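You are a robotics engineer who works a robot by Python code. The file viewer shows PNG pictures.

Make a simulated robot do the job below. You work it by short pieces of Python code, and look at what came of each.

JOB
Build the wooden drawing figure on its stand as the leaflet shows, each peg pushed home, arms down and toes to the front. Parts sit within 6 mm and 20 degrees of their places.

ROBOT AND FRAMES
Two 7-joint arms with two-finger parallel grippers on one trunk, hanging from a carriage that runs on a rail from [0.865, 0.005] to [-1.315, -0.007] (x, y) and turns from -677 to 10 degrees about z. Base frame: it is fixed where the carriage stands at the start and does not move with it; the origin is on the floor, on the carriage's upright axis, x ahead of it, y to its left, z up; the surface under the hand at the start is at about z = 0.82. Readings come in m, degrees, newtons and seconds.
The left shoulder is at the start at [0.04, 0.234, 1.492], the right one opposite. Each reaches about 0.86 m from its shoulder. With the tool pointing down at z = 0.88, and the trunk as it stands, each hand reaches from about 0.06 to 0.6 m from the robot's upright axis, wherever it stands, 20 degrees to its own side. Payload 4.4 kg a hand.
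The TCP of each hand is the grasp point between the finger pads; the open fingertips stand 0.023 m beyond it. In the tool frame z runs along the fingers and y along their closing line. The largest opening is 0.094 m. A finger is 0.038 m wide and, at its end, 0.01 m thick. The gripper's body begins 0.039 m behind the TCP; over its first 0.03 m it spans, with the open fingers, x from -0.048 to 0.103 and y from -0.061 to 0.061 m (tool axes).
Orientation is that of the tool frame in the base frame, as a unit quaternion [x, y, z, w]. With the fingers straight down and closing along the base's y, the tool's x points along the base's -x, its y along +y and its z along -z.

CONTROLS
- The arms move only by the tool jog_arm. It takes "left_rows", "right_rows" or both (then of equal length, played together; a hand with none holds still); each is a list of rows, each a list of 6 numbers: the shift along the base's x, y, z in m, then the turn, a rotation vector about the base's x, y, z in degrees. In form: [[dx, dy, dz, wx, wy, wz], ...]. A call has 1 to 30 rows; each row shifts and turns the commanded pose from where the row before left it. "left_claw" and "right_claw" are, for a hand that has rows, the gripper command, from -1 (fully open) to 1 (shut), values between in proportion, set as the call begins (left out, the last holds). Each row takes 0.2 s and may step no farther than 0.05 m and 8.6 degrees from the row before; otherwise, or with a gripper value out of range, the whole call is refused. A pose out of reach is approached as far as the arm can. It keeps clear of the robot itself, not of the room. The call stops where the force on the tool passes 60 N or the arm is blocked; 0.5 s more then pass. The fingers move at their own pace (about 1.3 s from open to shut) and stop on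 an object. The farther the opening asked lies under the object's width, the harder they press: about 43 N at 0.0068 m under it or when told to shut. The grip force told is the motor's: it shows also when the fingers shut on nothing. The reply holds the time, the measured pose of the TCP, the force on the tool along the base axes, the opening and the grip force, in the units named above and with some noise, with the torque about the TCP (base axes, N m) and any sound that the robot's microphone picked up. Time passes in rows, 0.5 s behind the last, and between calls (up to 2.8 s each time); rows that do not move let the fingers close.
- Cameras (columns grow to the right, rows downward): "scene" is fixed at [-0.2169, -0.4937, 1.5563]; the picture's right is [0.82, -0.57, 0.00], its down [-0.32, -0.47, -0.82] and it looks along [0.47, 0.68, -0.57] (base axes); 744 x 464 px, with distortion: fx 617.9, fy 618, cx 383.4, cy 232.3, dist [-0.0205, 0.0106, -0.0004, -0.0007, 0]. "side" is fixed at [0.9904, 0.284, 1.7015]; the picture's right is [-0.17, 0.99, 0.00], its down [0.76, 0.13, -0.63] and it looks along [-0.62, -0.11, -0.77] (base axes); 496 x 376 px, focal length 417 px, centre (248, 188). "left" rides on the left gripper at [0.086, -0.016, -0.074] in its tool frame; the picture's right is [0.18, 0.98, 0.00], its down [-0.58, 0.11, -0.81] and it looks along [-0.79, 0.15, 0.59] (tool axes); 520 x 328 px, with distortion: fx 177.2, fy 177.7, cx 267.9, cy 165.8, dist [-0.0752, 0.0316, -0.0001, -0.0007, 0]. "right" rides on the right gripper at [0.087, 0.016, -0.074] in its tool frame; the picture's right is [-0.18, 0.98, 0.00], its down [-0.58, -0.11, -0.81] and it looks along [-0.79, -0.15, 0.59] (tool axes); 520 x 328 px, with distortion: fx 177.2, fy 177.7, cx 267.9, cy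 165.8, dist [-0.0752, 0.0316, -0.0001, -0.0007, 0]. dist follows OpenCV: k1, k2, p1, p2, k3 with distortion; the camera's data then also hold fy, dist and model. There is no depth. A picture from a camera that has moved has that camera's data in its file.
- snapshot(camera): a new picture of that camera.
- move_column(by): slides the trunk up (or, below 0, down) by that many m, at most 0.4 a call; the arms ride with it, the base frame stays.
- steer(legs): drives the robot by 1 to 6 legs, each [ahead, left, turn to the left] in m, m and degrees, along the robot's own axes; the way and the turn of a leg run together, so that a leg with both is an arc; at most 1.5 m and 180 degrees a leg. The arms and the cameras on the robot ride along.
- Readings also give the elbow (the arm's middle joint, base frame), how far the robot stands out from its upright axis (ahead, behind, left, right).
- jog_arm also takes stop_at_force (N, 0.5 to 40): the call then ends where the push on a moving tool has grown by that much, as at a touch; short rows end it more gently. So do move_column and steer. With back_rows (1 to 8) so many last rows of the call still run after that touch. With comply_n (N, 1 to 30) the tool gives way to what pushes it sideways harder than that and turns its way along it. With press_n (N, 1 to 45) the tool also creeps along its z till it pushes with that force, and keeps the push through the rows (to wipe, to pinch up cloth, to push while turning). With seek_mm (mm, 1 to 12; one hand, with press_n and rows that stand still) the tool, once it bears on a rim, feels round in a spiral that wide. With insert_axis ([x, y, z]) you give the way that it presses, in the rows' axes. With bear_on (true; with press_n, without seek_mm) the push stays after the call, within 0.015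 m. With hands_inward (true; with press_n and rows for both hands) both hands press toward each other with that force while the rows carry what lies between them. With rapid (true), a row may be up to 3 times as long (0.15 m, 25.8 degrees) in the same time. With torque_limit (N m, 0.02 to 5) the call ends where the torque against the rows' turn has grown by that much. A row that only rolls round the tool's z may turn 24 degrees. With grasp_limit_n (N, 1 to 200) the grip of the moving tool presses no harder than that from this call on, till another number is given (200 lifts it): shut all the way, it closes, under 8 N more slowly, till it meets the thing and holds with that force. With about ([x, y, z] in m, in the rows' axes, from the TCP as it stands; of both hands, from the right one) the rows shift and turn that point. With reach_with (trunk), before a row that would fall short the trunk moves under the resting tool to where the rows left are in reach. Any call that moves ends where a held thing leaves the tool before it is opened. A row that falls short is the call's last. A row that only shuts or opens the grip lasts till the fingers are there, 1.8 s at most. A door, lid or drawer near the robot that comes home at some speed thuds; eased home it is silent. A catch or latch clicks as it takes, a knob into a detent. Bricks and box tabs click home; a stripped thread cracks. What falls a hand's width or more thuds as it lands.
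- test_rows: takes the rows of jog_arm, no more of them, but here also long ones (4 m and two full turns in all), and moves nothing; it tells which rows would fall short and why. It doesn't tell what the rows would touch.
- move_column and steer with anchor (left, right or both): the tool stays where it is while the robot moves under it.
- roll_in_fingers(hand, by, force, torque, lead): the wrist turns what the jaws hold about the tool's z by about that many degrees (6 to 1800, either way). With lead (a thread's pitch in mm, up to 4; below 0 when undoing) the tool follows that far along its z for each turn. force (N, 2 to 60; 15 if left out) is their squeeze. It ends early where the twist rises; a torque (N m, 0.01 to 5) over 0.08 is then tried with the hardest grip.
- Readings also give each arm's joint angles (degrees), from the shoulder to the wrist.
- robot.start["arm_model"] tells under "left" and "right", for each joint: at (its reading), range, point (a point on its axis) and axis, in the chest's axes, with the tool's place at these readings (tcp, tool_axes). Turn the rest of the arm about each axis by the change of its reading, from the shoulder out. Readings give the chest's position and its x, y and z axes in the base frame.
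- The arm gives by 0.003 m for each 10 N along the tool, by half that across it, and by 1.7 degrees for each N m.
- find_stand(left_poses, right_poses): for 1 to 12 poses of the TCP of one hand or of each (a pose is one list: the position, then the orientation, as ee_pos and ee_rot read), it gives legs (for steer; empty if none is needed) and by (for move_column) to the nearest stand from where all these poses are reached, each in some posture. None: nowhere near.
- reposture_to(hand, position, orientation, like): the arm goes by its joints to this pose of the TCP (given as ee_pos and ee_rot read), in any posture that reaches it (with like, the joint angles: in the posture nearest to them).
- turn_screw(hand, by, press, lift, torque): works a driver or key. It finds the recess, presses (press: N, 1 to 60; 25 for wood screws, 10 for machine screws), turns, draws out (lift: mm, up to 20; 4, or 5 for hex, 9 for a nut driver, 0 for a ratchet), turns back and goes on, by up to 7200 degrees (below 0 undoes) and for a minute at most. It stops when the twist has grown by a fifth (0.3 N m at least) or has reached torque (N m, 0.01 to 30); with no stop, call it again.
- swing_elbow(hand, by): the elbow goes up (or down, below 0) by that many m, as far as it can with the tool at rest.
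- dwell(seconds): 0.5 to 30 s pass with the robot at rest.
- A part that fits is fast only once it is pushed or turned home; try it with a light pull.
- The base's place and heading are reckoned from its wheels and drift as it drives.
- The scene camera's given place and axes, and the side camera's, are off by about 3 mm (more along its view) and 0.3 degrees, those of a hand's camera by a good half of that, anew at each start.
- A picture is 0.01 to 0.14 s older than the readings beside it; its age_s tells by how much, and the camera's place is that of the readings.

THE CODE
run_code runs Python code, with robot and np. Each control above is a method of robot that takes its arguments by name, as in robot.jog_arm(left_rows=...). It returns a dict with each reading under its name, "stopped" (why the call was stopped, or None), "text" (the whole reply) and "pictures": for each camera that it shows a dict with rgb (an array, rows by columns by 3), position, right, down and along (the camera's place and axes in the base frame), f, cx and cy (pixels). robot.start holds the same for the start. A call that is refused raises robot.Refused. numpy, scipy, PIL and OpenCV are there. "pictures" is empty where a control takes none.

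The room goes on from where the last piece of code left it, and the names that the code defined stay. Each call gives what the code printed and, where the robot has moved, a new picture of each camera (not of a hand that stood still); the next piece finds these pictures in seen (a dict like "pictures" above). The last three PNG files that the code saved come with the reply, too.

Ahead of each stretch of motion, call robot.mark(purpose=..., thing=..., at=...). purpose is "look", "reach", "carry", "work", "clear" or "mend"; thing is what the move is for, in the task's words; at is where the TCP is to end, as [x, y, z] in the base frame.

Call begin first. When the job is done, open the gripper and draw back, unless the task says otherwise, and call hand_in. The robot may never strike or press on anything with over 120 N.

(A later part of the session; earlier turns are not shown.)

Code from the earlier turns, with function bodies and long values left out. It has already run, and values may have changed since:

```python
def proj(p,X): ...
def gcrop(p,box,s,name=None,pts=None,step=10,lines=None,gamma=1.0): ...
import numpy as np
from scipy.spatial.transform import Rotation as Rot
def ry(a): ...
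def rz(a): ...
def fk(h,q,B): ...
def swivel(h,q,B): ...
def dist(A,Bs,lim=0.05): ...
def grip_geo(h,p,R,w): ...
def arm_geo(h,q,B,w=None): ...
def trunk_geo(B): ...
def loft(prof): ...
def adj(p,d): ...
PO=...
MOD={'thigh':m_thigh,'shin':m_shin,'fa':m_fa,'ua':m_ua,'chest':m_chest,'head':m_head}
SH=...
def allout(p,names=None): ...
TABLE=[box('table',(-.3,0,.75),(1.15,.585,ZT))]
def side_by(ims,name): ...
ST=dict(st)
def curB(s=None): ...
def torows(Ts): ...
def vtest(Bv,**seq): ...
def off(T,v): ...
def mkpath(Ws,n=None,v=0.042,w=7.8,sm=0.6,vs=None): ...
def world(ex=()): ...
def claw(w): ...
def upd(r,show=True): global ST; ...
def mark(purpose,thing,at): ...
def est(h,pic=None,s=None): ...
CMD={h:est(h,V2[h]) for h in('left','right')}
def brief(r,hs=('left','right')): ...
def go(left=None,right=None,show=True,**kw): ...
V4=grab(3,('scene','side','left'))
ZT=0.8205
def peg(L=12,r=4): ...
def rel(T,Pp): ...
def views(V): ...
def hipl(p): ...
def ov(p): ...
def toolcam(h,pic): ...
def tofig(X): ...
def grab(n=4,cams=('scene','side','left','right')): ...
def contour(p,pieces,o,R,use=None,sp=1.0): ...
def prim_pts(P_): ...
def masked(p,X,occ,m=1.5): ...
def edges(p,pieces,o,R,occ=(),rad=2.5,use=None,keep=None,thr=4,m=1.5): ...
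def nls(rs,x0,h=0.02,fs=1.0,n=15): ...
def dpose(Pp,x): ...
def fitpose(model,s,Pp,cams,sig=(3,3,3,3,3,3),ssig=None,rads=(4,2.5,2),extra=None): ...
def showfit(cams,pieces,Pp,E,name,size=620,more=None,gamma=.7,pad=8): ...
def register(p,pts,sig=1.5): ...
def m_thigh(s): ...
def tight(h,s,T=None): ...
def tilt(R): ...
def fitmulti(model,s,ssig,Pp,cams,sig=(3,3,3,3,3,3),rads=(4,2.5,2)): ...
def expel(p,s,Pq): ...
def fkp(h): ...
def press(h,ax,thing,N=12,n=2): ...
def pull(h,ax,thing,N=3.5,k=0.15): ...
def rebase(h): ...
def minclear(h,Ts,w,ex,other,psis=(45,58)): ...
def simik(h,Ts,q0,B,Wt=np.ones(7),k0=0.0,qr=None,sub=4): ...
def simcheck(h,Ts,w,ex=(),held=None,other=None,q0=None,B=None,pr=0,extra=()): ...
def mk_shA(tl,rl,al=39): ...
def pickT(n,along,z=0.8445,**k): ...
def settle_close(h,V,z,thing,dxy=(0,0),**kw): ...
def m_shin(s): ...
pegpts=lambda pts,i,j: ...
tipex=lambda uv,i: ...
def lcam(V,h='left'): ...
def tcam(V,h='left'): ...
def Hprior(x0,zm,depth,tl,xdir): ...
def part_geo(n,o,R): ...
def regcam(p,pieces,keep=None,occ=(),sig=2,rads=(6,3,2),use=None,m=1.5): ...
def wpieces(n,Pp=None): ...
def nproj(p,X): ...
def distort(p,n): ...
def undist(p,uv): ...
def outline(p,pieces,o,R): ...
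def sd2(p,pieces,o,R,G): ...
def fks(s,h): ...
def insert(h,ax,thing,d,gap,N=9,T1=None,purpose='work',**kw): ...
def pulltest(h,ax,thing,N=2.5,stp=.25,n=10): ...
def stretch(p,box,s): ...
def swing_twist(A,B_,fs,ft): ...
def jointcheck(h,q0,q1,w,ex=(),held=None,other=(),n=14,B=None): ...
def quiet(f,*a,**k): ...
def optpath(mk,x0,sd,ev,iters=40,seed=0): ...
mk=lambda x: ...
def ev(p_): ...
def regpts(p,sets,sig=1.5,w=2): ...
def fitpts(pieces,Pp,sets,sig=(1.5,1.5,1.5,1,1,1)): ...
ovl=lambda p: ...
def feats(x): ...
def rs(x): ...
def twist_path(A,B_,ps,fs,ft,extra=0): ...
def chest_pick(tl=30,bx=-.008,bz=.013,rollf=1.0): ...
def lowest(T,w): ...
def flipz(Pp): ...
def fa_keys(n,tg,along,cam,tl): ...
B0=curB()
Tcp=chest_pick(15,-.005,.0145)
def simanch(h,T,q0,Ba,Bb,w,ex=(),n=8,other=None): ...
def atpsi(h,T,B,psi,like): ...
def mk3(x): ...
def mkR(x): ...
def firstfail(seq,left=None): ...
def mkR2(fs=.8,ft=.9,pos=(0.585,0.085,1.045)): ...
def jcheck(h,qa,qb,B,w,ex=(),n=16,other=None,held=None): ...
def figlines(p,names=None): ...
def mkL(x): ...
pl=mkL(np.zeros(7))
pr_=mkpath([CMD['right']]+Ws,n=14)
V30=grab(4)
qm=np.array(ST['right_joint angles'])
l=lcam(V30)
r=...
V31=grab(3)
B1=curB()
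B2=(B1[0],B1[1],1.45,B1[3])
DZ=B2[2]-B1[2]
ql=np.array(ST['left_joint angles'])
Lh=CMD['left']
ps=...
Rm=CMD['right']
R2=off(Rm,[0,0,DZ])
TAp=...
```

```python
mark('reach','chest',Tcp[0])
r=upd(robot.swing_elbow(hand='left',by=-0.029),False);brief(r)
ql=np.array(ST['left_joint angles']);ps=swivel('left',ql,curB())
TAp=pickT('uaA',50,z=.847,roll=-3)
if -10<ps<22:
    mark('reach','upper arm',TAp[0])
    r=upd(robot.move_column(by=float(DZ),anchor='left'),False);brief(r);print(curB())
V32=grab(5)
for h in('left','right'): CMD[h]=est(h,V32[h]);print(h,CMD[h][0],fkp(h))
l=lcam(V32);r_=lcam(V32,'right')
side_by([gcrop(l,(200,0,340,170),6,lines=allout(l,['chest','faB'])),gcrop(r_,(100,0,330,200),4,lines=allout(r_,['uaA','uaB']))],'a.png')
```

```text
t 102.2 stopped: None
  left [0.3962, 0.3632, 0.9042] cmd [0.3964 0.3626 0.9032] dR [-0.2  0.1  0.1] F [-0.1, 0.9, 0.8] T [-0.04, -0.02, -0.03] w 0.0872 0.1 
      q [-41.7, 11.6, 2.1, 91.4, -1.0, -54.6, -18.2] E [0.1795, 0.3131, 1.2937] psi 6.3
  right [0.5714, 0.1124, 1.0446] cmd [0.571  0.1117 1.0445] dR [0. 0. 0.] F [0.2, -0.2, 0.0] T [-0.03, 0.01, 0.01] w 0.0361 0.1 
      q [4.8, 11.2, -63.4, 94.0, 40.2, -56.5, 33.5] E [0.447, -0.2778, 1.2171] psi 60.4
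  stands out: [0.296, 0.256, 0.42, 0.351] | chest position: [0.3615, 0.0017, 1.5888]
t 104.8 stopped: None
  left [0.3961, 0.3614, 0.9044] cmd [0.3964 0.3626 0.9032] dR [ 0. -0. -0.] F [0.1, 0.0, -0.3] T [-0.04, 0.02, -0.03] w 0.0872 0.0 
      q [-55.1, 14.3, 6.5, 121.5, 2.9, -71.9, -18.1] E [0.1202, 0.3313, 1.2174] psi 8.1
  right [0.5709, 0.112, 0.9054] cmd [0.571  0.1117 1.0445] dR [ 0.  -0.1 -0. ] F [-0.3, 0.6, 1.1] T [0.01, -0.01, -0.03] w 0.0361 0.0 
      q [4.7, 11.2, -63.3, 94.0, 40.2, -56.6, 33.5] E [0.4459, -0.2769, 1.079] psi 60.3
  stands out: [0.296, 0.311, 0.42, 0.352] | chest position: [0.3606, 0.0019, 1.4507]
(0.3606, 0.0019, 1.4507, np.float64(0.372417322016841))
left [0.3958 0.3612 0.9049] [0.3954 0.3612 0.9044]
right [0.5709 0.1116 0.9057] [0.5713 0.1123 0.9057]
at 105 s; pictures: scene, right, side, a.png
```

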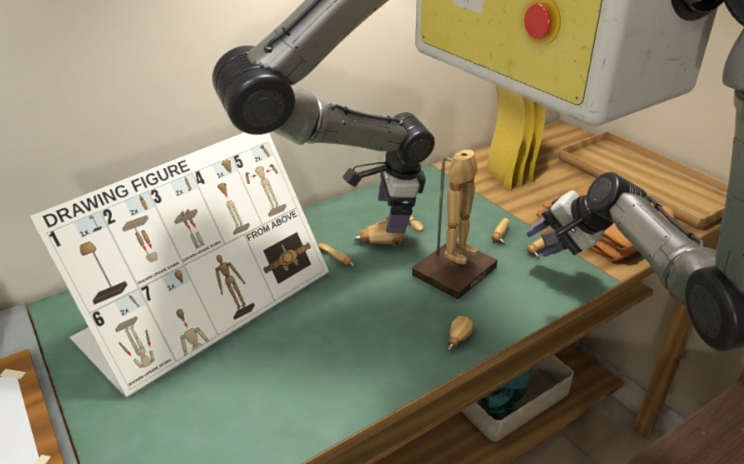

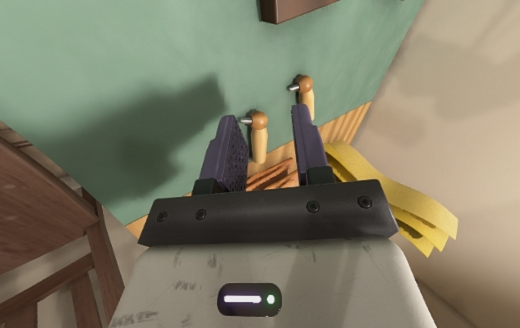

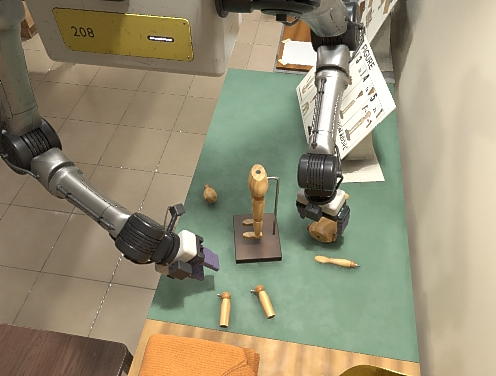

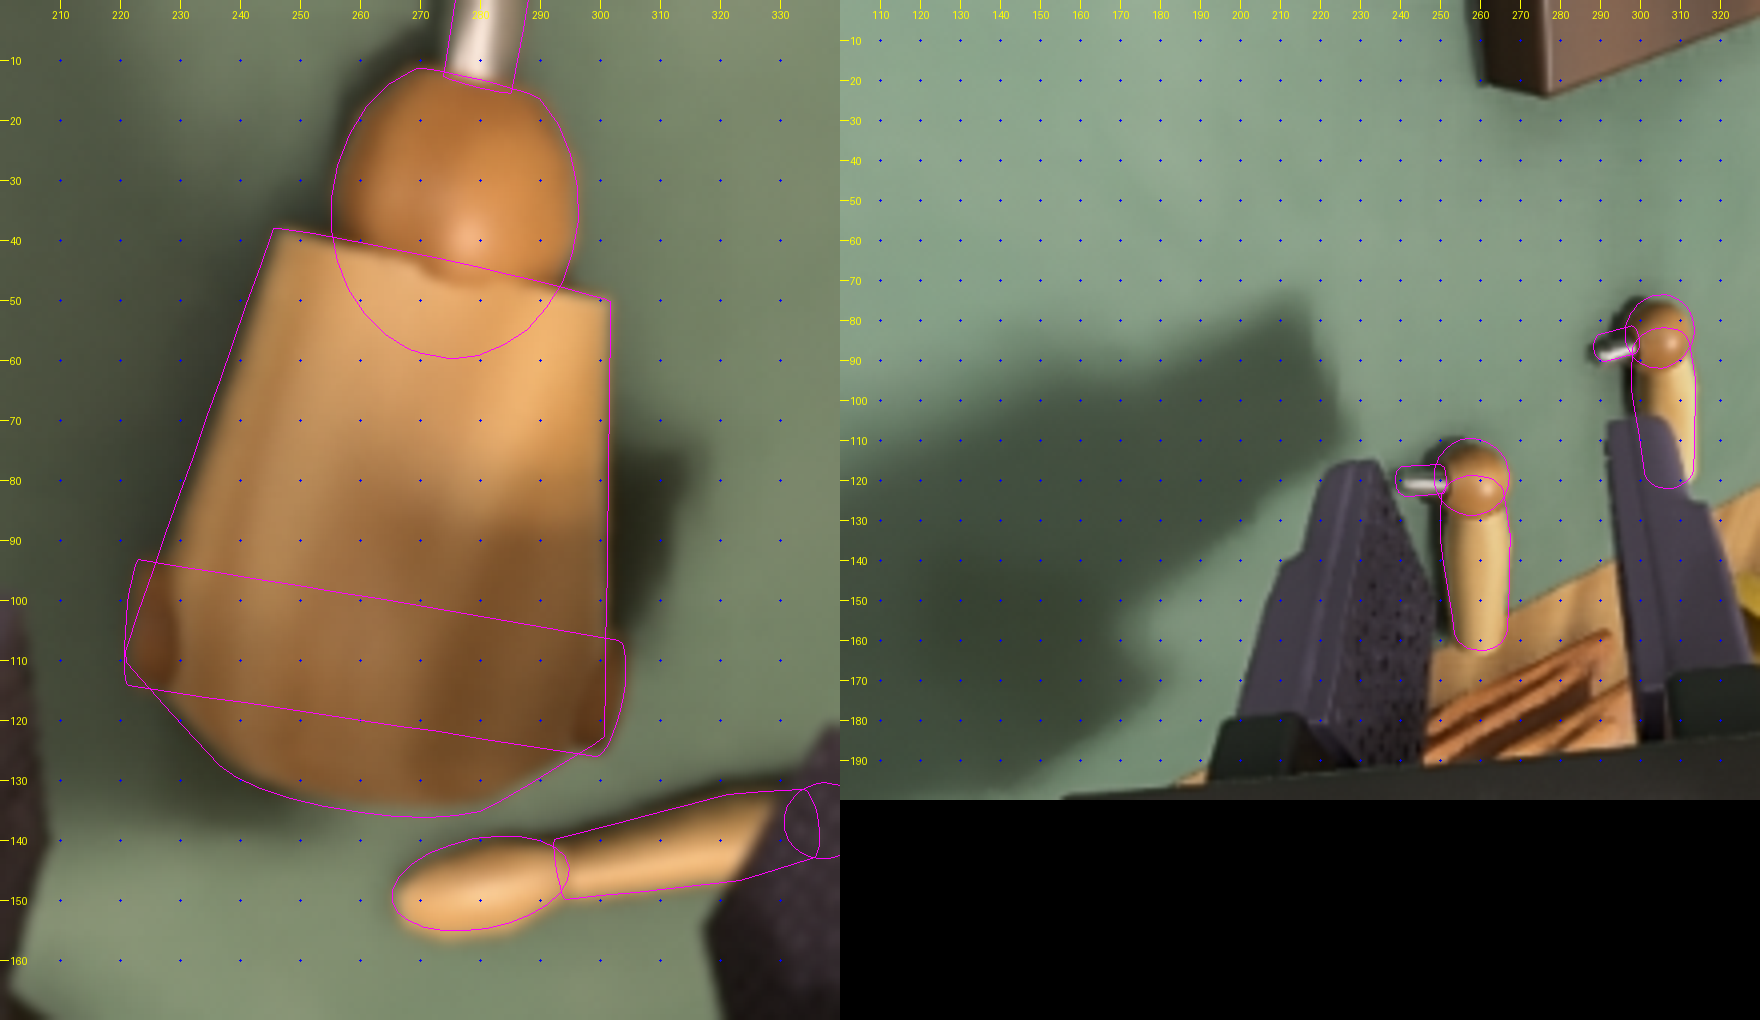

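```python
B2=curB()
TAp=off(pickT('uaA',45,z=.847,roll=-3),[0,0,0])
pr_=mkpath([CMD['right'],off(TAp,[0,-.002,.028]),TAp],vs=[.04,.016]);n=len(pr_)-1
pl=mkpath([CMD['left'],off(Tcp,[0,-.002,.02]),Tcp],n=n,vs=[.008,.005])
qq,_=simcheck('right',pr_,.036);print(qq[:,1].min());simcheck('left',pl,.087)
t=robot.test_rows(left_rows=torows(pl),right_rows=torows(pr_))['text'];print(t)
if t.startswith('every'):
    mark('reach','chest and upper arm',Tcp[0])
    r=go(left=pl,right=pr_)
    V33=grab(5)
    for h in('left','right'): e=est(h,V33[h]);print(h,e[0],fkp(h),CMD[h][0])
    l=lcam(V33);r_=lcam(V33,'right')
    side_by([gcrop(l,(160,0,380,220),4.2,lines=allout(l,['chest'])),gcrop(r_,(170,0,350,220),4.2,lines=allout(r_,['uaA']))],'a.png')
```

```text
right n 9 step 0.019 7.5 err 0.0008 maxdq 7 minmargin 9 min|q6| 57 qend [ 16 -14 -67  58  12 -75  56] psi 61 
    grip (0.0067, 'tip', 'uaA', 9) arm (0.1, None, None, 0) part (9,) other (0.1, None, None, 0)
-13.68386450116404
left n 9 step 0.008 0.1 err 0.0006 maxdq 2 minmargin 11 min|q6| 67 qend [-50  14   5 112   2 -67 -18] psi 8 
    grip (0.006, 'tip', 'chest', 5) arm (0.0311, 'wcable', 'rod', 3) part (9,) other (0.1, None, None, 0)
every row is in reach
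t 107.7 stopped: None
  left [0.3994, 0.3635, 0.8547] cmd [0.3989 0.3649 0.8566] dR [-0.1 -0.1  0.2] F [0.1, 0.9, -0.6] T [-0.01, -0.03, 0.0] w 0.0872 0.0 
      q [-50.3, 13.8, 4.7, 111.3, 1.7, -66.2, -18.3] E [0.1376, 0.3257, 1.1925] psi 7.8
  right [0.6462, 0.1742, 0.847] cmd [0.6463 0.1737 0.847 ] dR [0.1 0.2 0.2] F [0.9, -0.1, 0.9] T [-0.04, -0.01, -0.01] w 0.0361 0.1 
      q [27.9, -11.2, -87.4, 57.9, 30.1, -69.9, 68.0] E [0.5726, -0.1283, 1.133] psi 86.8
  left joints allow a turn about the tool's z of: [260.0, -60.0] | right joints allow a turn about the tool's z of: [0.0, -260.0] | stands out: [0.337, 0.293, 0.422, 0.302] | chest position: [0.3606, 0.002, 1.4506]
left [0.399  0.364  0.8546] [0.3992 0.3644 0.8542] [0.3989 0.3649 0.8566]
right [0.6459 0.174  0.8464] [0.6465 0.174  0.8472] [0.6463 0.1737 0.847 ]
at 108 s; pictures: scene, right, left, side, a.png
```

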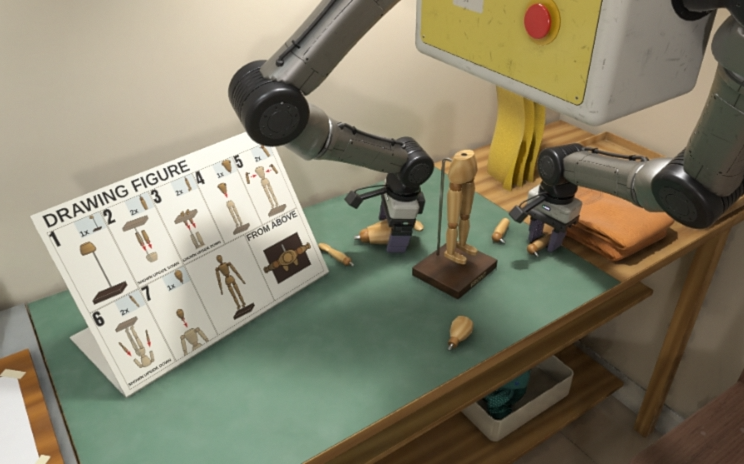

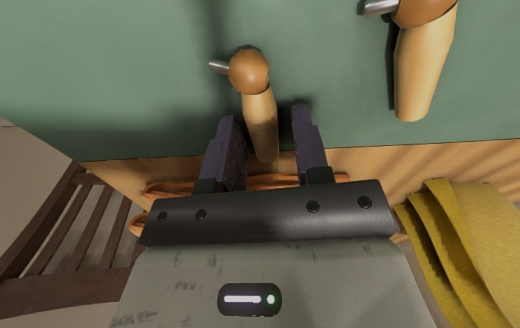

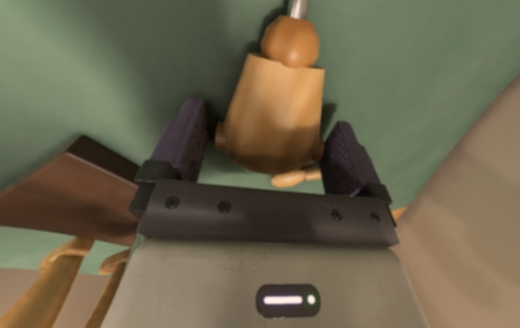

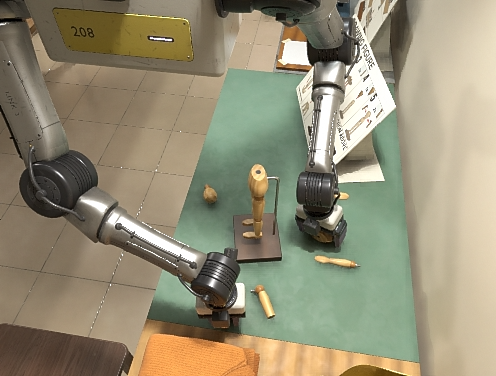

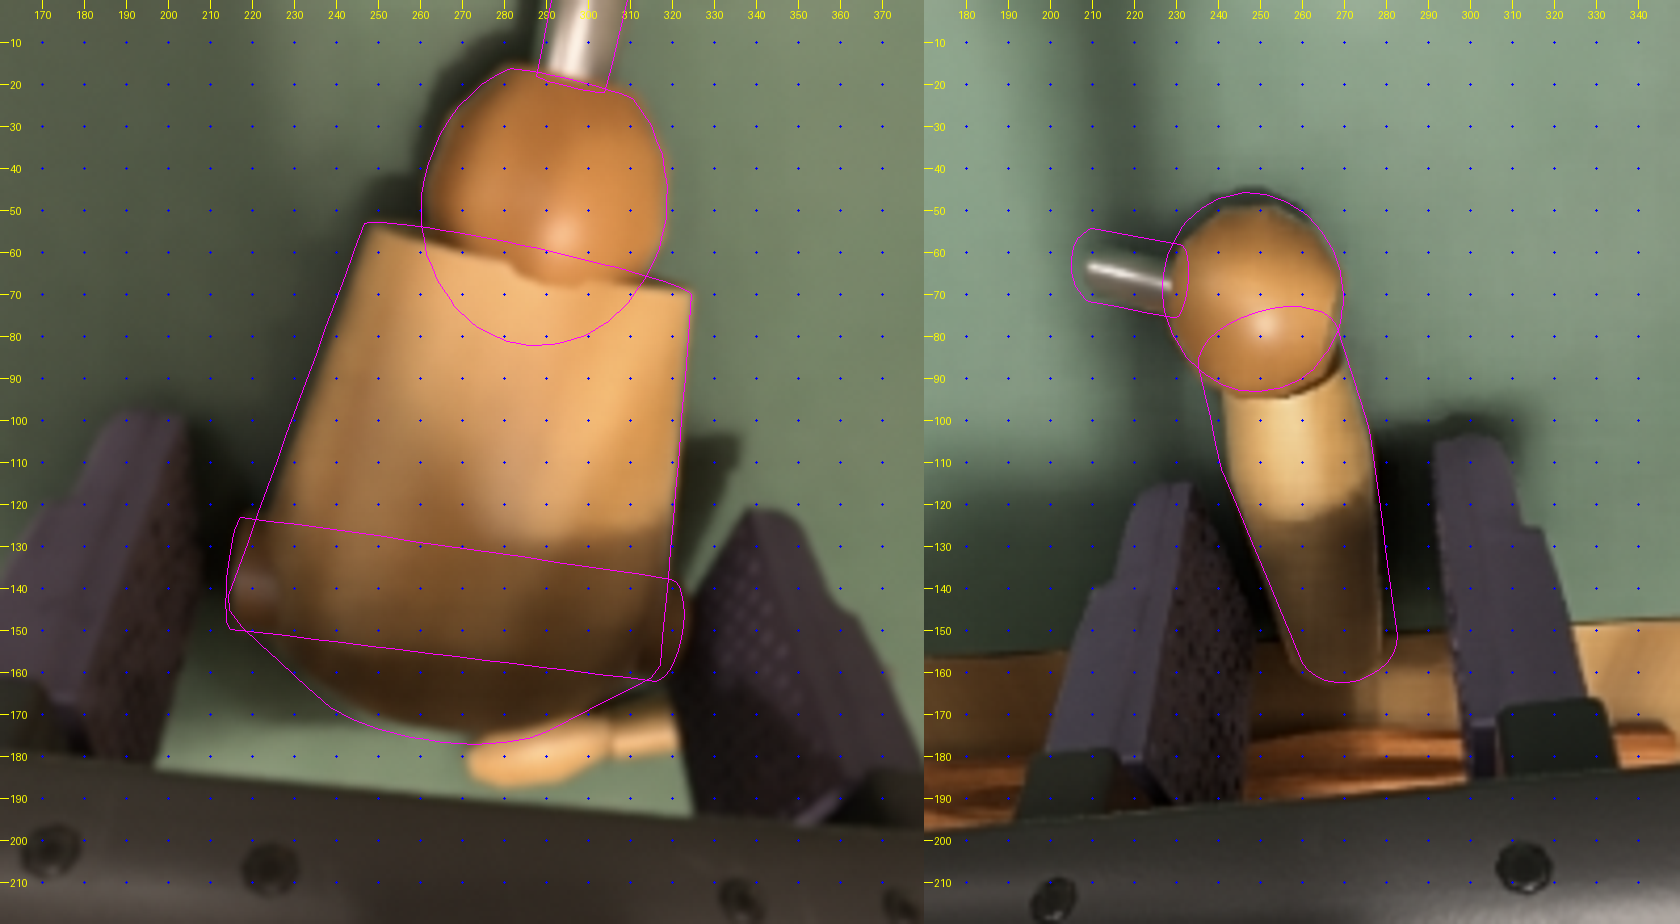

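```python
r33=lcam(V33,'right');r32=lcam(V32,'right')
side_by([gcrop(r33,(195,35,300,175),7,gamma=.6),gcrop(r33,(350,0,470,135),7,gamma=.6)],'a.png')
s,d,_,_=views(V31)
side_by([gcrop(d,(205,275,290,335),11,gamma=.8,lines=allout(d,['uaA','uaB'])),gcrop(s,(485,210,565,265),11,gamma=.8,lines=allout(s,['uaA','uaB']))],'b.png')
for k in range(1,30):
    V=globals().get('V%d'%k)
    if V and 'left' in V and 'st' in V:
        p=V['left']
        for n in('uaA','uaB'):
            c=PO[n][0];dd=np.linalg.norm(p['position']-c);a=(c-p['position'])@p['along']/dd
            if a>.5:
                uv=proj(p,c)[0]
                if 0<uv[0]<520 and 0<uv[1]<328: print(k,n,round(dd,3),uv.round())
```

```text
1 uaA 0.326 [306.  82.]
1 uaB 0.35 [352.  82.]
2 uaA 0.325 [308.  80.]
2 uaB 0.349 [354.  80.]
3 uaA 0.189 [332. 172.]
3 uaB 0.227 [405. 172.]
4 uaA 0.185 [331. 180.]
4 uaB 0.223 [407. 179.]
5 uaA 0.185 [331. 181.]
5 uaB 0.223 [406. 180.]
6 uaA 0.246 [144. 324.]
6 uaB 0.233 [229. 314.]
7 uaA 0.245 [143. 325.]
7 uaB 0.233 [229. 315.]
10 uaA 0.256 [155. 297.]
10 uaB 0.244 [230. 291.]
11 uaB 0.16 [42. 86.]
12 uaB 0.162 [38. 82.]
13 uaA 0.25 [142. 326.]
13 uaB 0.237 [227. 316.]
14 uaA 0.266 [152. 318.]
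14 uaB 0.254 [228. 309.]
15 uaA 0.259 [160. 283.]
15 uaB 0.247 [231. 279.]
16 uaA 0.465 [ 49. 224.]
16 uaB 0.397 [ 87. 218.]
17 uaA 0.465 [ 48. 226.]
17 uaB 0.397 [ 86. 220.]
23 uaB 0.176 [240. 313.]
24 uaA 0.412 [247. 241.]
24 uaB 0.344 [231. 231.]
25 uaA 0.411 [248. 242.]
25 uaB 0.343 [232. 232.]
29 uaA 0.187 [144. 283.]
29 uaB 0.175 [243. 268.]
at 108 s; pictures: a.png, b.png
```

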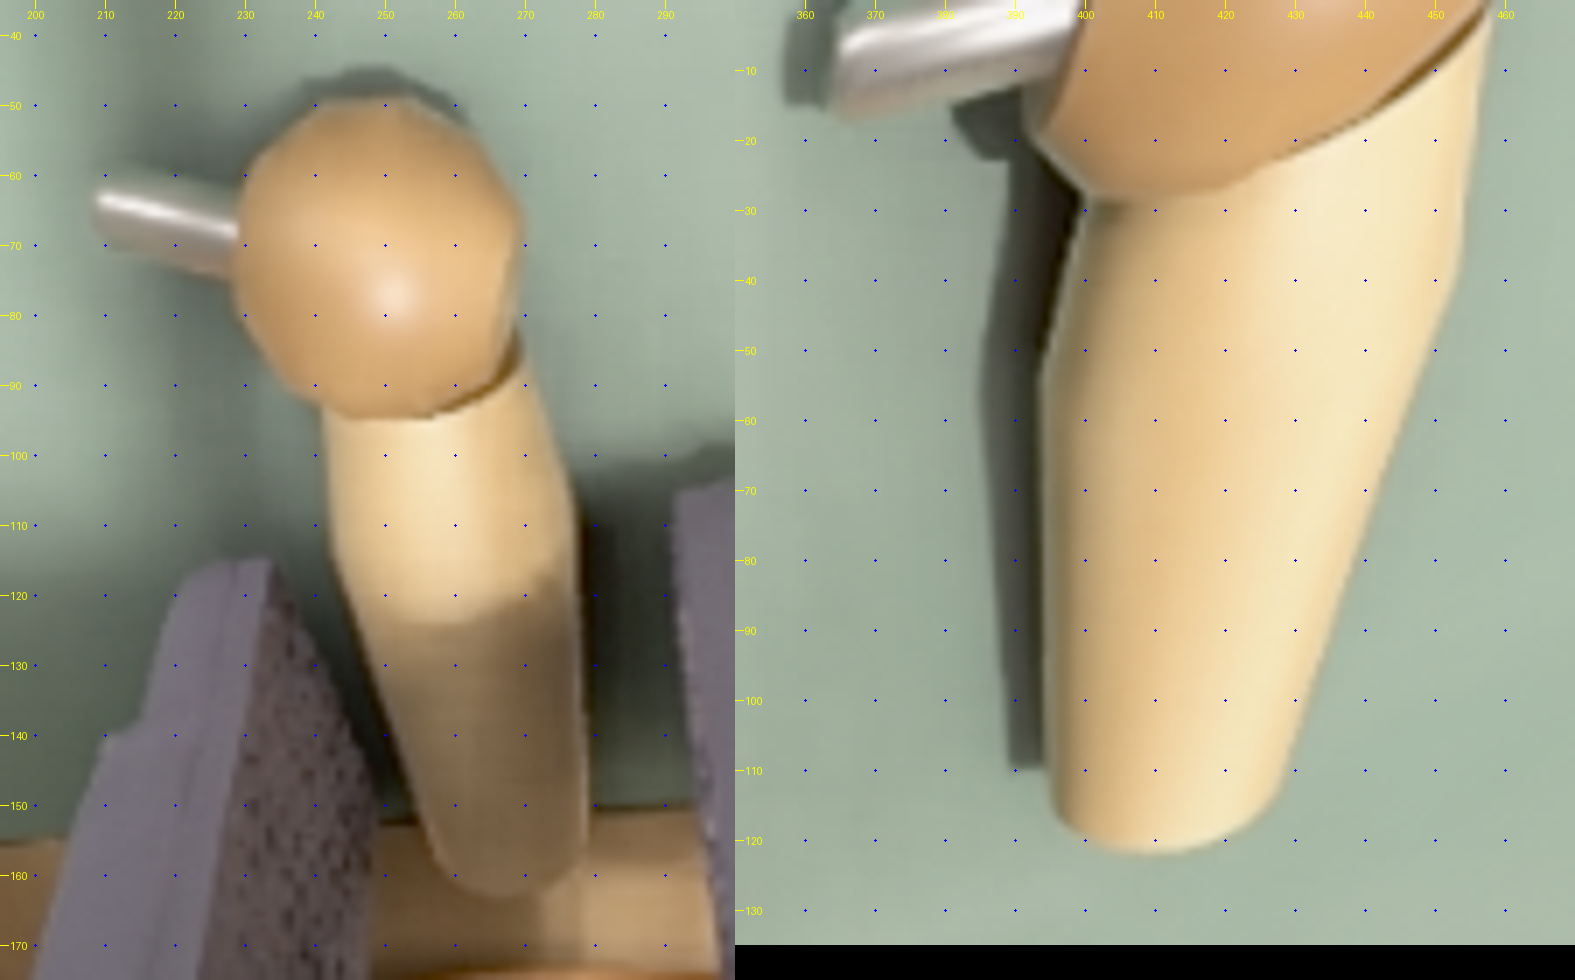

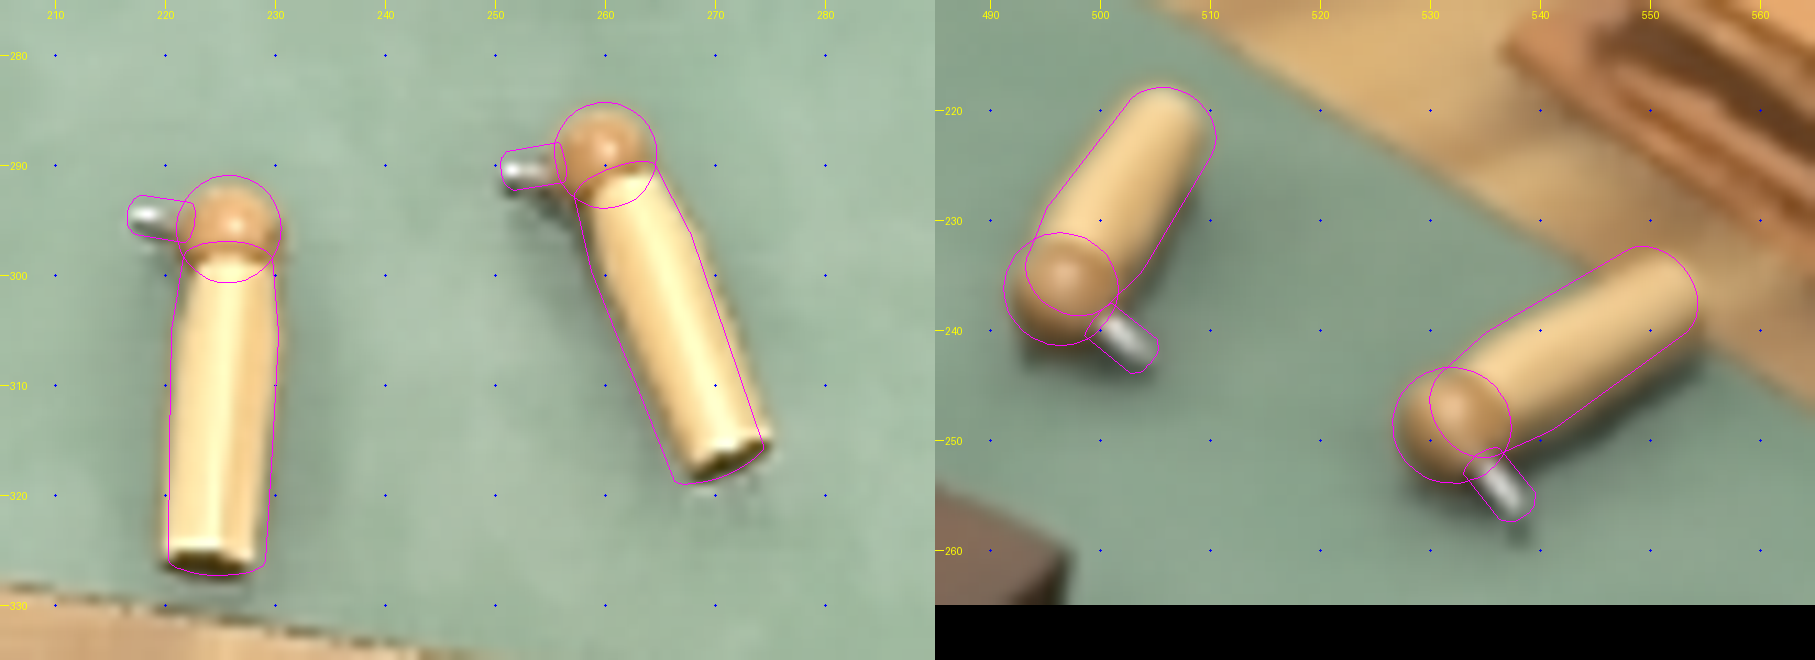

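```python
def m_ua(s):
    rb,zc,r0,rm,zm,r1,L,ang,pl_,pr=s
    Q=ry(-np.radians(90-ang))
    us=np.linspace(-1,1,11)*np.arcsin(min(zc/rb,.999))
    return [peg(pl_,pr),loft([(-zc+rb*np.sin(u),rb*np.cos(u)) for u in us]),loft([(-rb*0.6,r0),(-zm,rm),(-L,r1)])@Q.T+[0,0,-zc*1e-3]]
MOD['ua']=m_ua;s0=np.array([10.3,9.2,8,10,24,8,67,15,12.3,3.0]);SH['ua']=s0
pA=np.array([(250,49),(242,49.8),(235,54),(230.5,59.5),(229.7,79),(236,89.5),(260,53),(266,60),(269.7,67),(241,95),(241.5,104),(242.5,113),(246,124),(250,136),(254,149),(257,157),(262,161.5),(268,163),(275,161),(278.8,154),(278.7,140),(278,125),(277.5,108),(274,97),(270.5,88),(212,70.5),(220,73),(226,74.7),(208,65),(212,59.5),(220,61),(227,62.7)])
pB=np.array([(399,30),(396,42),(393.5,55),(393.7,70),(394,90),(394.7,112),(400,120),(410,121.8),(420,119.5),(427.5,112),(434,94),(442,70),(453,39),(455.5,18),(457.5,3),(367,17.5),(380,14),(389,12),(363.3,12),(391,17),(395,23)])
s31,d31,_,_=views(V31)
farc=[r32,lcam(V31,'right'),s31,d31,lcam(V4)]
EE={n:[edges(p,m_ua(s0),*PO[n],rad=2.2,use=[1,2]) for p in farc] for n in('uaA','uaB')}
EE['uaB'][0]=EE['uaB'][0][EE['uaB'][0][:,1]<100]
for n in EE: EE[n][4]=EE[n][4][EE[n][4][:,1]<190]
def un(x): return s0+x[12:22],dpose(PO['uaA'],x[:6]),dpose(PO['uaB'],x[6:12]),[adj(p,np.r_[x[22+3*i:25+3*i]*1e-3,0,0,0]) for i,p in enumerate([r33]+farc)]
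def rs(x):
    sh,A_,B_,cm=un(x);pc=m_ua(sh);r=[sd2(cm[0],pc,*A_,pA)*2.5,sd2(cm[0],pc,*B_,pB)*1.5]
    for n,P_ in(('uaA',A_),('uaB',B_)):
        for p,e in zip(cm[1:],EE[n]):
            if len(e): r.append(sd2(p,pc,*P_,e)*.7)
        W=[P_[0]+X@P_[1].T for X in pc];k=len(W[2])//3
        r.append((np.array([W[0][:,2].min(),W[2][k:2*k,2].min(),W[2][2*k:,2].min()])-ZT)*1e3/np.array([.4,.3,1.0]))
    return np.r_[np.concatenate(r),x[:12]/4,x[12:22]/np.array([1,1,1,1,4,1,2,1.5,.5,.3]),x[22:]/1.0]
rr=nls(rs,np.zeros(22+18),n=25);sh,A_,B_,cm=un(rr.x);print(sh,rr.x[:12],rr.x[22:].reshape(-1,3));print(np.round(rr.fun[:53],1))
for P_ in(A_,B_):
    W=[P_[0]+X@P_[1].T for X in m_ua(sh)];k=len(W[2])//3;print(P_[0],P_[1].T,(np.array([W[0][:,2].min(),W[1][:,2].min(),W[2][k:2*k,2].min(),W[2][2*k:,2].min()])-ZT)*1e3)
L=outline(cm[0],m_ua(sh),*A_)+outline(cm[0],m_ua(sh),*B_)
side_by([gcrop(r33,(195,35,300,175),7,gamma=.6,lines=L),gcrop(r33,(350,0,470,135),7,gamma=.6,lines=L)],'a.png')
```

```text
[10.7524  9.5164  8.0239 10.393  23.0262  8.4624 65.0217 13.366  12.5118  2.8286] [ 1.0213  0.7787 -1.3     2.4339 -2.4718 -0.0171  1.6083  0.3212 -0.8407  4.4068 -0.2358  3.086 ] [[-0.8562  0.2141  0.1228]
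 [-0.5586  0.2157 -0.2158]
 [ 0.1222 -0.5026 -1.1786]
 [ 0.277  -0.1522  0.3472]
 [ 0.9857 -0.41   -0.1502]
 [-0.2404  0.5661 -0.4161]]
[ 0.1  0.7  1.6  2.1 -0.3 -0.1 -1.2 -2.7 -1.2 -4.9 -2.7 -1.8 -1.   0.7  3.3  3.6 -0.2 -0.1  0.  -2.   0.7  2.3  4.9  4.3  2.9 -2.1  0.   1.1  0.6 -0.3 -0.2
 -0.9 -0.6  0.3  0.4 -0.   1.4  2.4  0.8  0.  -0.2 -0.8  0.4  0.5  2.4  2.2 -0.5  0.7 -0.4 -0.4 -0.7  4.3  2. ]
[0.6008 0.1578 0.8273] [[ 0.9937 -0.0793 -0.0798]
 [ 0.0505 -0.3191  0.9464]
 [-0.1005 -0.9444 -0.3131]] [ 0.6026 -0.8623 -0.6573  1.042 ]
[0.5755 0.2303 0.8278] [[ 0.9479  0.2992 -0.1093]
 [ 0.2072 -0.3184  0.925 ]
 [ 0.2419 -0.8995 -0.3638]] [ 0.5647  0.0819 -0.1234  0.8673]
at 108 s; pictures: a.png
```

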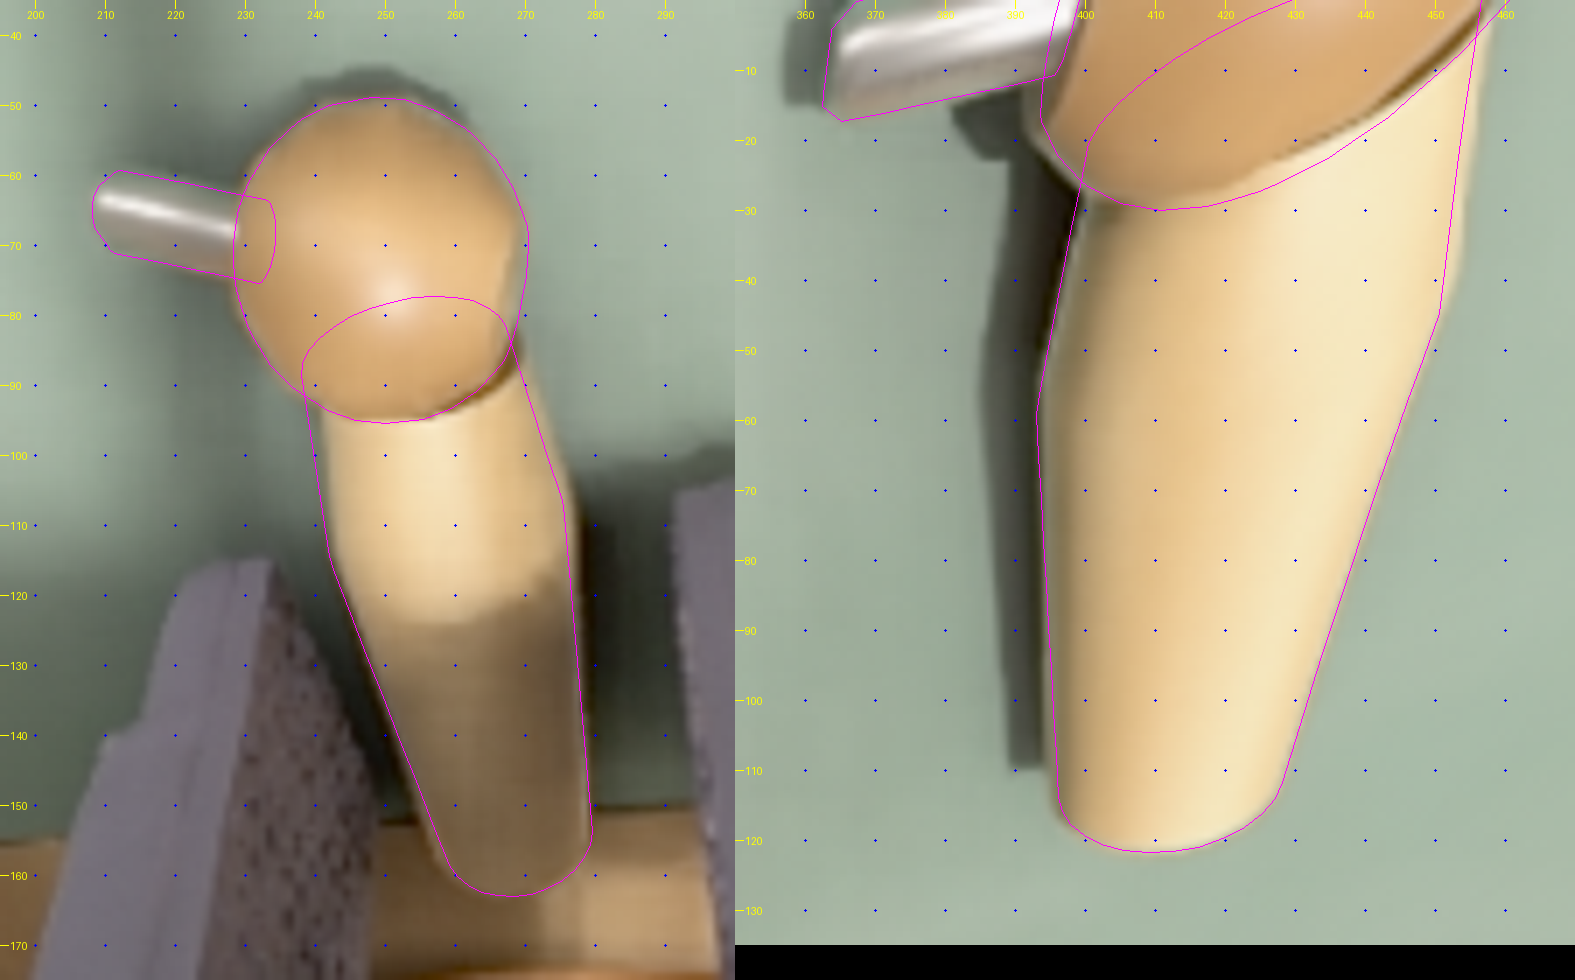

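```python
def m_ua(s):
    rb,zc,r0,rm,zm,r1,L,ang,pl_,pr,dz=s
    Q=ry(-np.radians(90-ang))
    us=np.linspace(-1,1,7)*np.arcsin(min(zc/rb,.999))
    return [peg(pl_,pr),loft([(-zc+rb*np.sin(u),rb*np.cos(u)) for u in us]),loft([(-rb*0.5,r0),(-zm,rm),(-L,r1)])@Q.T+[0,0,-(zc+dz)*1e-3]]
MOD['ua']=m_ua;s0=np.array([10.7,9.3,8,10.3,22,8.3,66,14,12.3,2.9,1.]);SH['ua']=s0
def un(x): return s0+x[12:23],dpose(PO['uaA'],x[:6]),dpose(PO['uaB'],x[6:12]),[adj(p,np.r_[x[23+3*i:26+3*i]*1e-3,0,0,0]) for i,p in enumerate([r33]+farc)]
def rs(x):
    sh,A_,B_,cm=un(x);pc=m_ua(sh);r=[sd2(cm[0],pc,*A_,pA)*2.5,sd2(cm[0],pc,*B_,pB)*1.5]
    for n,P_ in(('uaA',A_),('uaB',B_)):
        for p,e in zip(cm[1:],EE[n]):
            if len(e): r.append(sd2(p,pc,*P_,e)*.7)
        W=[P_[0]+X@P_[1].T for X in pc];k=len(W[2])//3
        r.append((np.array([W[0][:,2].min(),W[2][k:2*k,2].min(),W[2][2*k:,2].min()])-ZT)*1e3/np.array([.4,.3,1.0]))
    return np.r_[np.concatenate(r),x[:12]/4,x[12:23]/np.array([1,1,1,1,4,1,2,3,.5,.3,2]),x[23:]/1.0]
rr=nls(rs,np.zeros(23+18),n=25);sh,A_,B_,cm=un(rr.x);print(sh,rr.x[:12],rr.x[23:].reshape(-1,3));print(np.round(rr.fun[:53],1))
print(np.sqrt(np.diag(np.linalg.inv(rr.jac.T@rr.jac)))[:23].round(2))
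for P_ in(A_,B_):
    W=[P_[0]+X@P_[1].T for X in m_ua(sh)];k=len(W[2])//3;print(P_[0],P_[1].T,(np.array([W[0][:,2].min(),W[1][:,2].min(),W[2][k:2*k,2].min(),W[2][2*k:,2].min()])-ZT)*1e3)
L=outline(cm[0],m_ua(sh),*A_)+outline(cm[0],m_ua(sh),*B_)
side_by([gcrop(r33,(195,35,300,175),7,gamma=.6,lines=L),gcrop(r33,(350,0,470,135),7,gamma=.6,lines=L)],'a.png')
def ua_axis(P_,s=None):
    s=SH['ua'] if s is None else s;a=np.radians(s[7]);return P_[0]-P_[1][:,2]*(s[1]+s[10])*1e-3,P_[1]@np.array([np.cos(a),0,-np.sin(a)])
Tr=est('right',V33['right']);Tr=off(Tr,rr.x[23:26]*1e-3);c,dv=ua_axis(rel(Tr,A_),sh);print('axis in tool',c,dv,c+dv*.03,c+dv*.06)
```

```text
[10.754   9.4205  7.6644 10.5021 22.1557  8.6506 64.7138 11.2684 12.2225  2.8768  1.6722] [ 1.0128  0.4658 -1.4687  2.7718 -2.7992  0.3046  1.5747 -0.3622 -1.253   4.6232 -1.0149  3.9018] [[-1.057   0.1529  0.4982]
 [-0.3331  0.3412 -0.1289]
 [-0.0051 -0.4573 -1.1926]
 [ 0.3659 -0.1891  0.4354]
 [ 0.8541 -0.4033 -0.1   ]
 [-0.05    0.5771 -1.0911]]
[ 0.3  0.3 -0.2  0.6 -1.3 -0.1 -0.4 -1.1  0.5 -0.4  0.2 -0.4  0.1  0.5  1.8  1.3 -1.2 -0.2  0.7 -0.5  1.   1.2  2.3  1.3 -0.3 -2.3 -0.3  0.9  1.4  0.1 -0.3
 -1.1  1.2  1.2  0.4  0.2  0.7  0.6  0.2  0.1  0.3  0.1  0.8  0.1  0.2  0.2 -0.1  0.4 -0.3 -0.  -3.   0.5 -0.2]
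[0.57 0.54 0.43 1.5  0.59 0.75 0.54 0.63 0.32 1.47 1.2  0.91 0.1  0.32 0.17 0.13 1.   0.19 0.6  0.86 0.38 0.09 0.17]
[0.6008 0.1575 0.8272] [[ 0.9945 -0.0733 -0.0744]
 [ 0.0468 -0.3243  0.9448]
 [-0.0934 -0.9431 -0.3191]] [ 0.4171 -1.0614 -0.4833  0.904 ]
[0.5755 0.2297 0.8274] [[ 0.9452  0.3126 -0.0948]
 [ 0.1986 -0.3194  0.9266]
 [ 0.2593 -0.8946 -0.364 ]] [ 0.2098 -0.3875 -0.0377  0.8791]
axis in tool [0.0434 0.0004 0.0163] [-0.9982 -0.0597  0.0046] [ 0.0135 -0.0014  0.0165] [-0.0165 -0.0032  0.0166]
at 108 s; pictures: a.png
```

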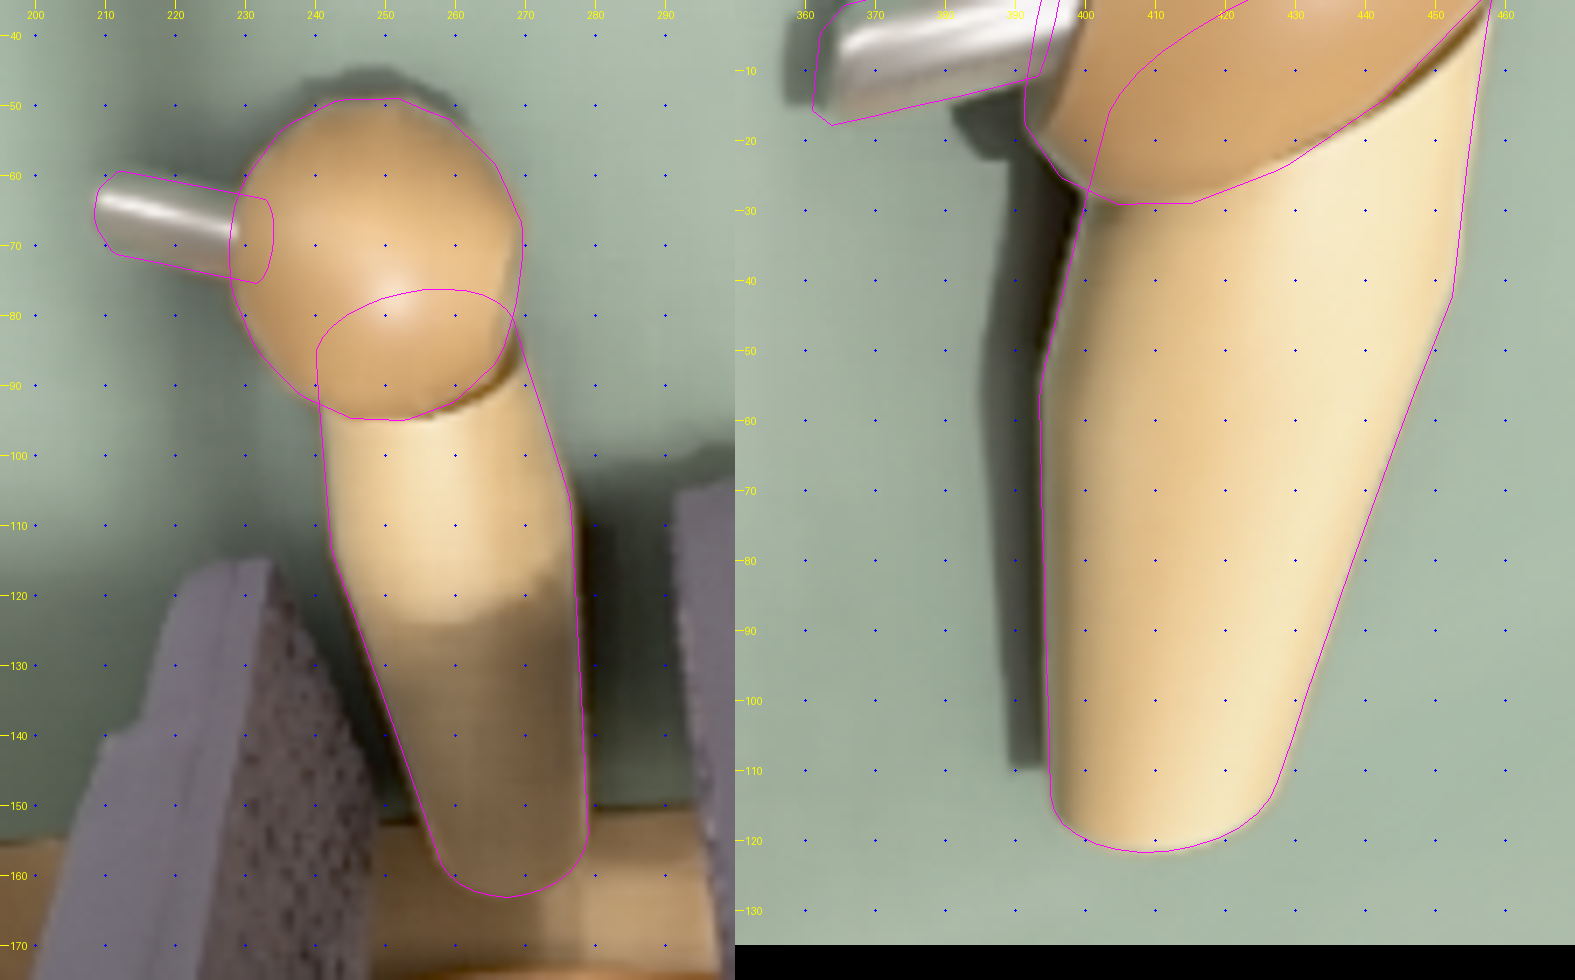

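```python
SH['ua']=sh;PO['uaA']=A_;PO['uaB']=B_
T=CMD['right'];e=est('right',V33['right']);T=((e[0]*2+fkp('right')+T[0])/4,T[1])
T2=(T[0]+T[1]@np.array([-.0005,-.002,0]),T[1]@rz(np.radians(3.2)));T2[0][2]=.8443
print(ua_axis(rel(off(T2,rr.x[23:26]*1e-3),A_)))
e=est('left',V33['left']);TL=((e[0]*2+fkp('left'))/3,CMD['left'][1])
mark('reach','chest and upper arm',TL[0])
r=go(left=[TL]*6,right=[T,T2,T2,T2,T2,T2],left_claw=1,right_claw=1)
V34=grab(5)
l=lcam(V34);r_=lcam(V34,'right')
side_by([gcrop(l,(160,0,380,220),4.2,lines=allout(l,['chest'])),gcrop(r_,(170,0,350,220),4.2,lines=allout(r_,['uaA']))],'a.png')
```

```text
(array([ 0.0443, -0.    ,  0.0143]), array([-1.    , -0.0002,  0.0077]))
t 109.0 stopped: None
  left [0.399, 0.3636, 0.8547] cmd [0.3991 0.3641 0.8545] dR [-0.1 -0.1  0.2] F [-0.3, 0.4, 0.0] T [0.02, 0.01, 0.0] w 0.0717 43.4 
      q [-50.4, 13.8, 4.7, 111.3, 1.8, -66.1, -18.3] E [0.1376, 0.3257, 1.1925] psi 7.8
  right [0.6478, 0.1717, 0.8448] cmd [0.647  0.172  0.8443] dR [ 0.1  0.  -0.1] F [-0.6, -0.4, 0.4] T [0.01, 0.0, 0.01] w 0.0182 43.2 
      q [27.2, -11.0, -86.4, 57.8, 29.0, -69.8, 70.9] E [0.5675, -0.1285, 1.1296] psi 85.5
  left_mean force: [0.21, 0.03, 0.11] | right_mean force: [0.33, 0.15, 0.22] | left joints allow a turn about the tool's z of: [260.0, -60.0] | right joints allow a turn about the tool's z of: [0.0, -260.0] | stands out: [0.337, 0.293, 0.415, 0.302] | chest position: [0.3606, 0.0019, 1.4505]
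at 109 s; pictures: scene, right, left, side, a.png
```

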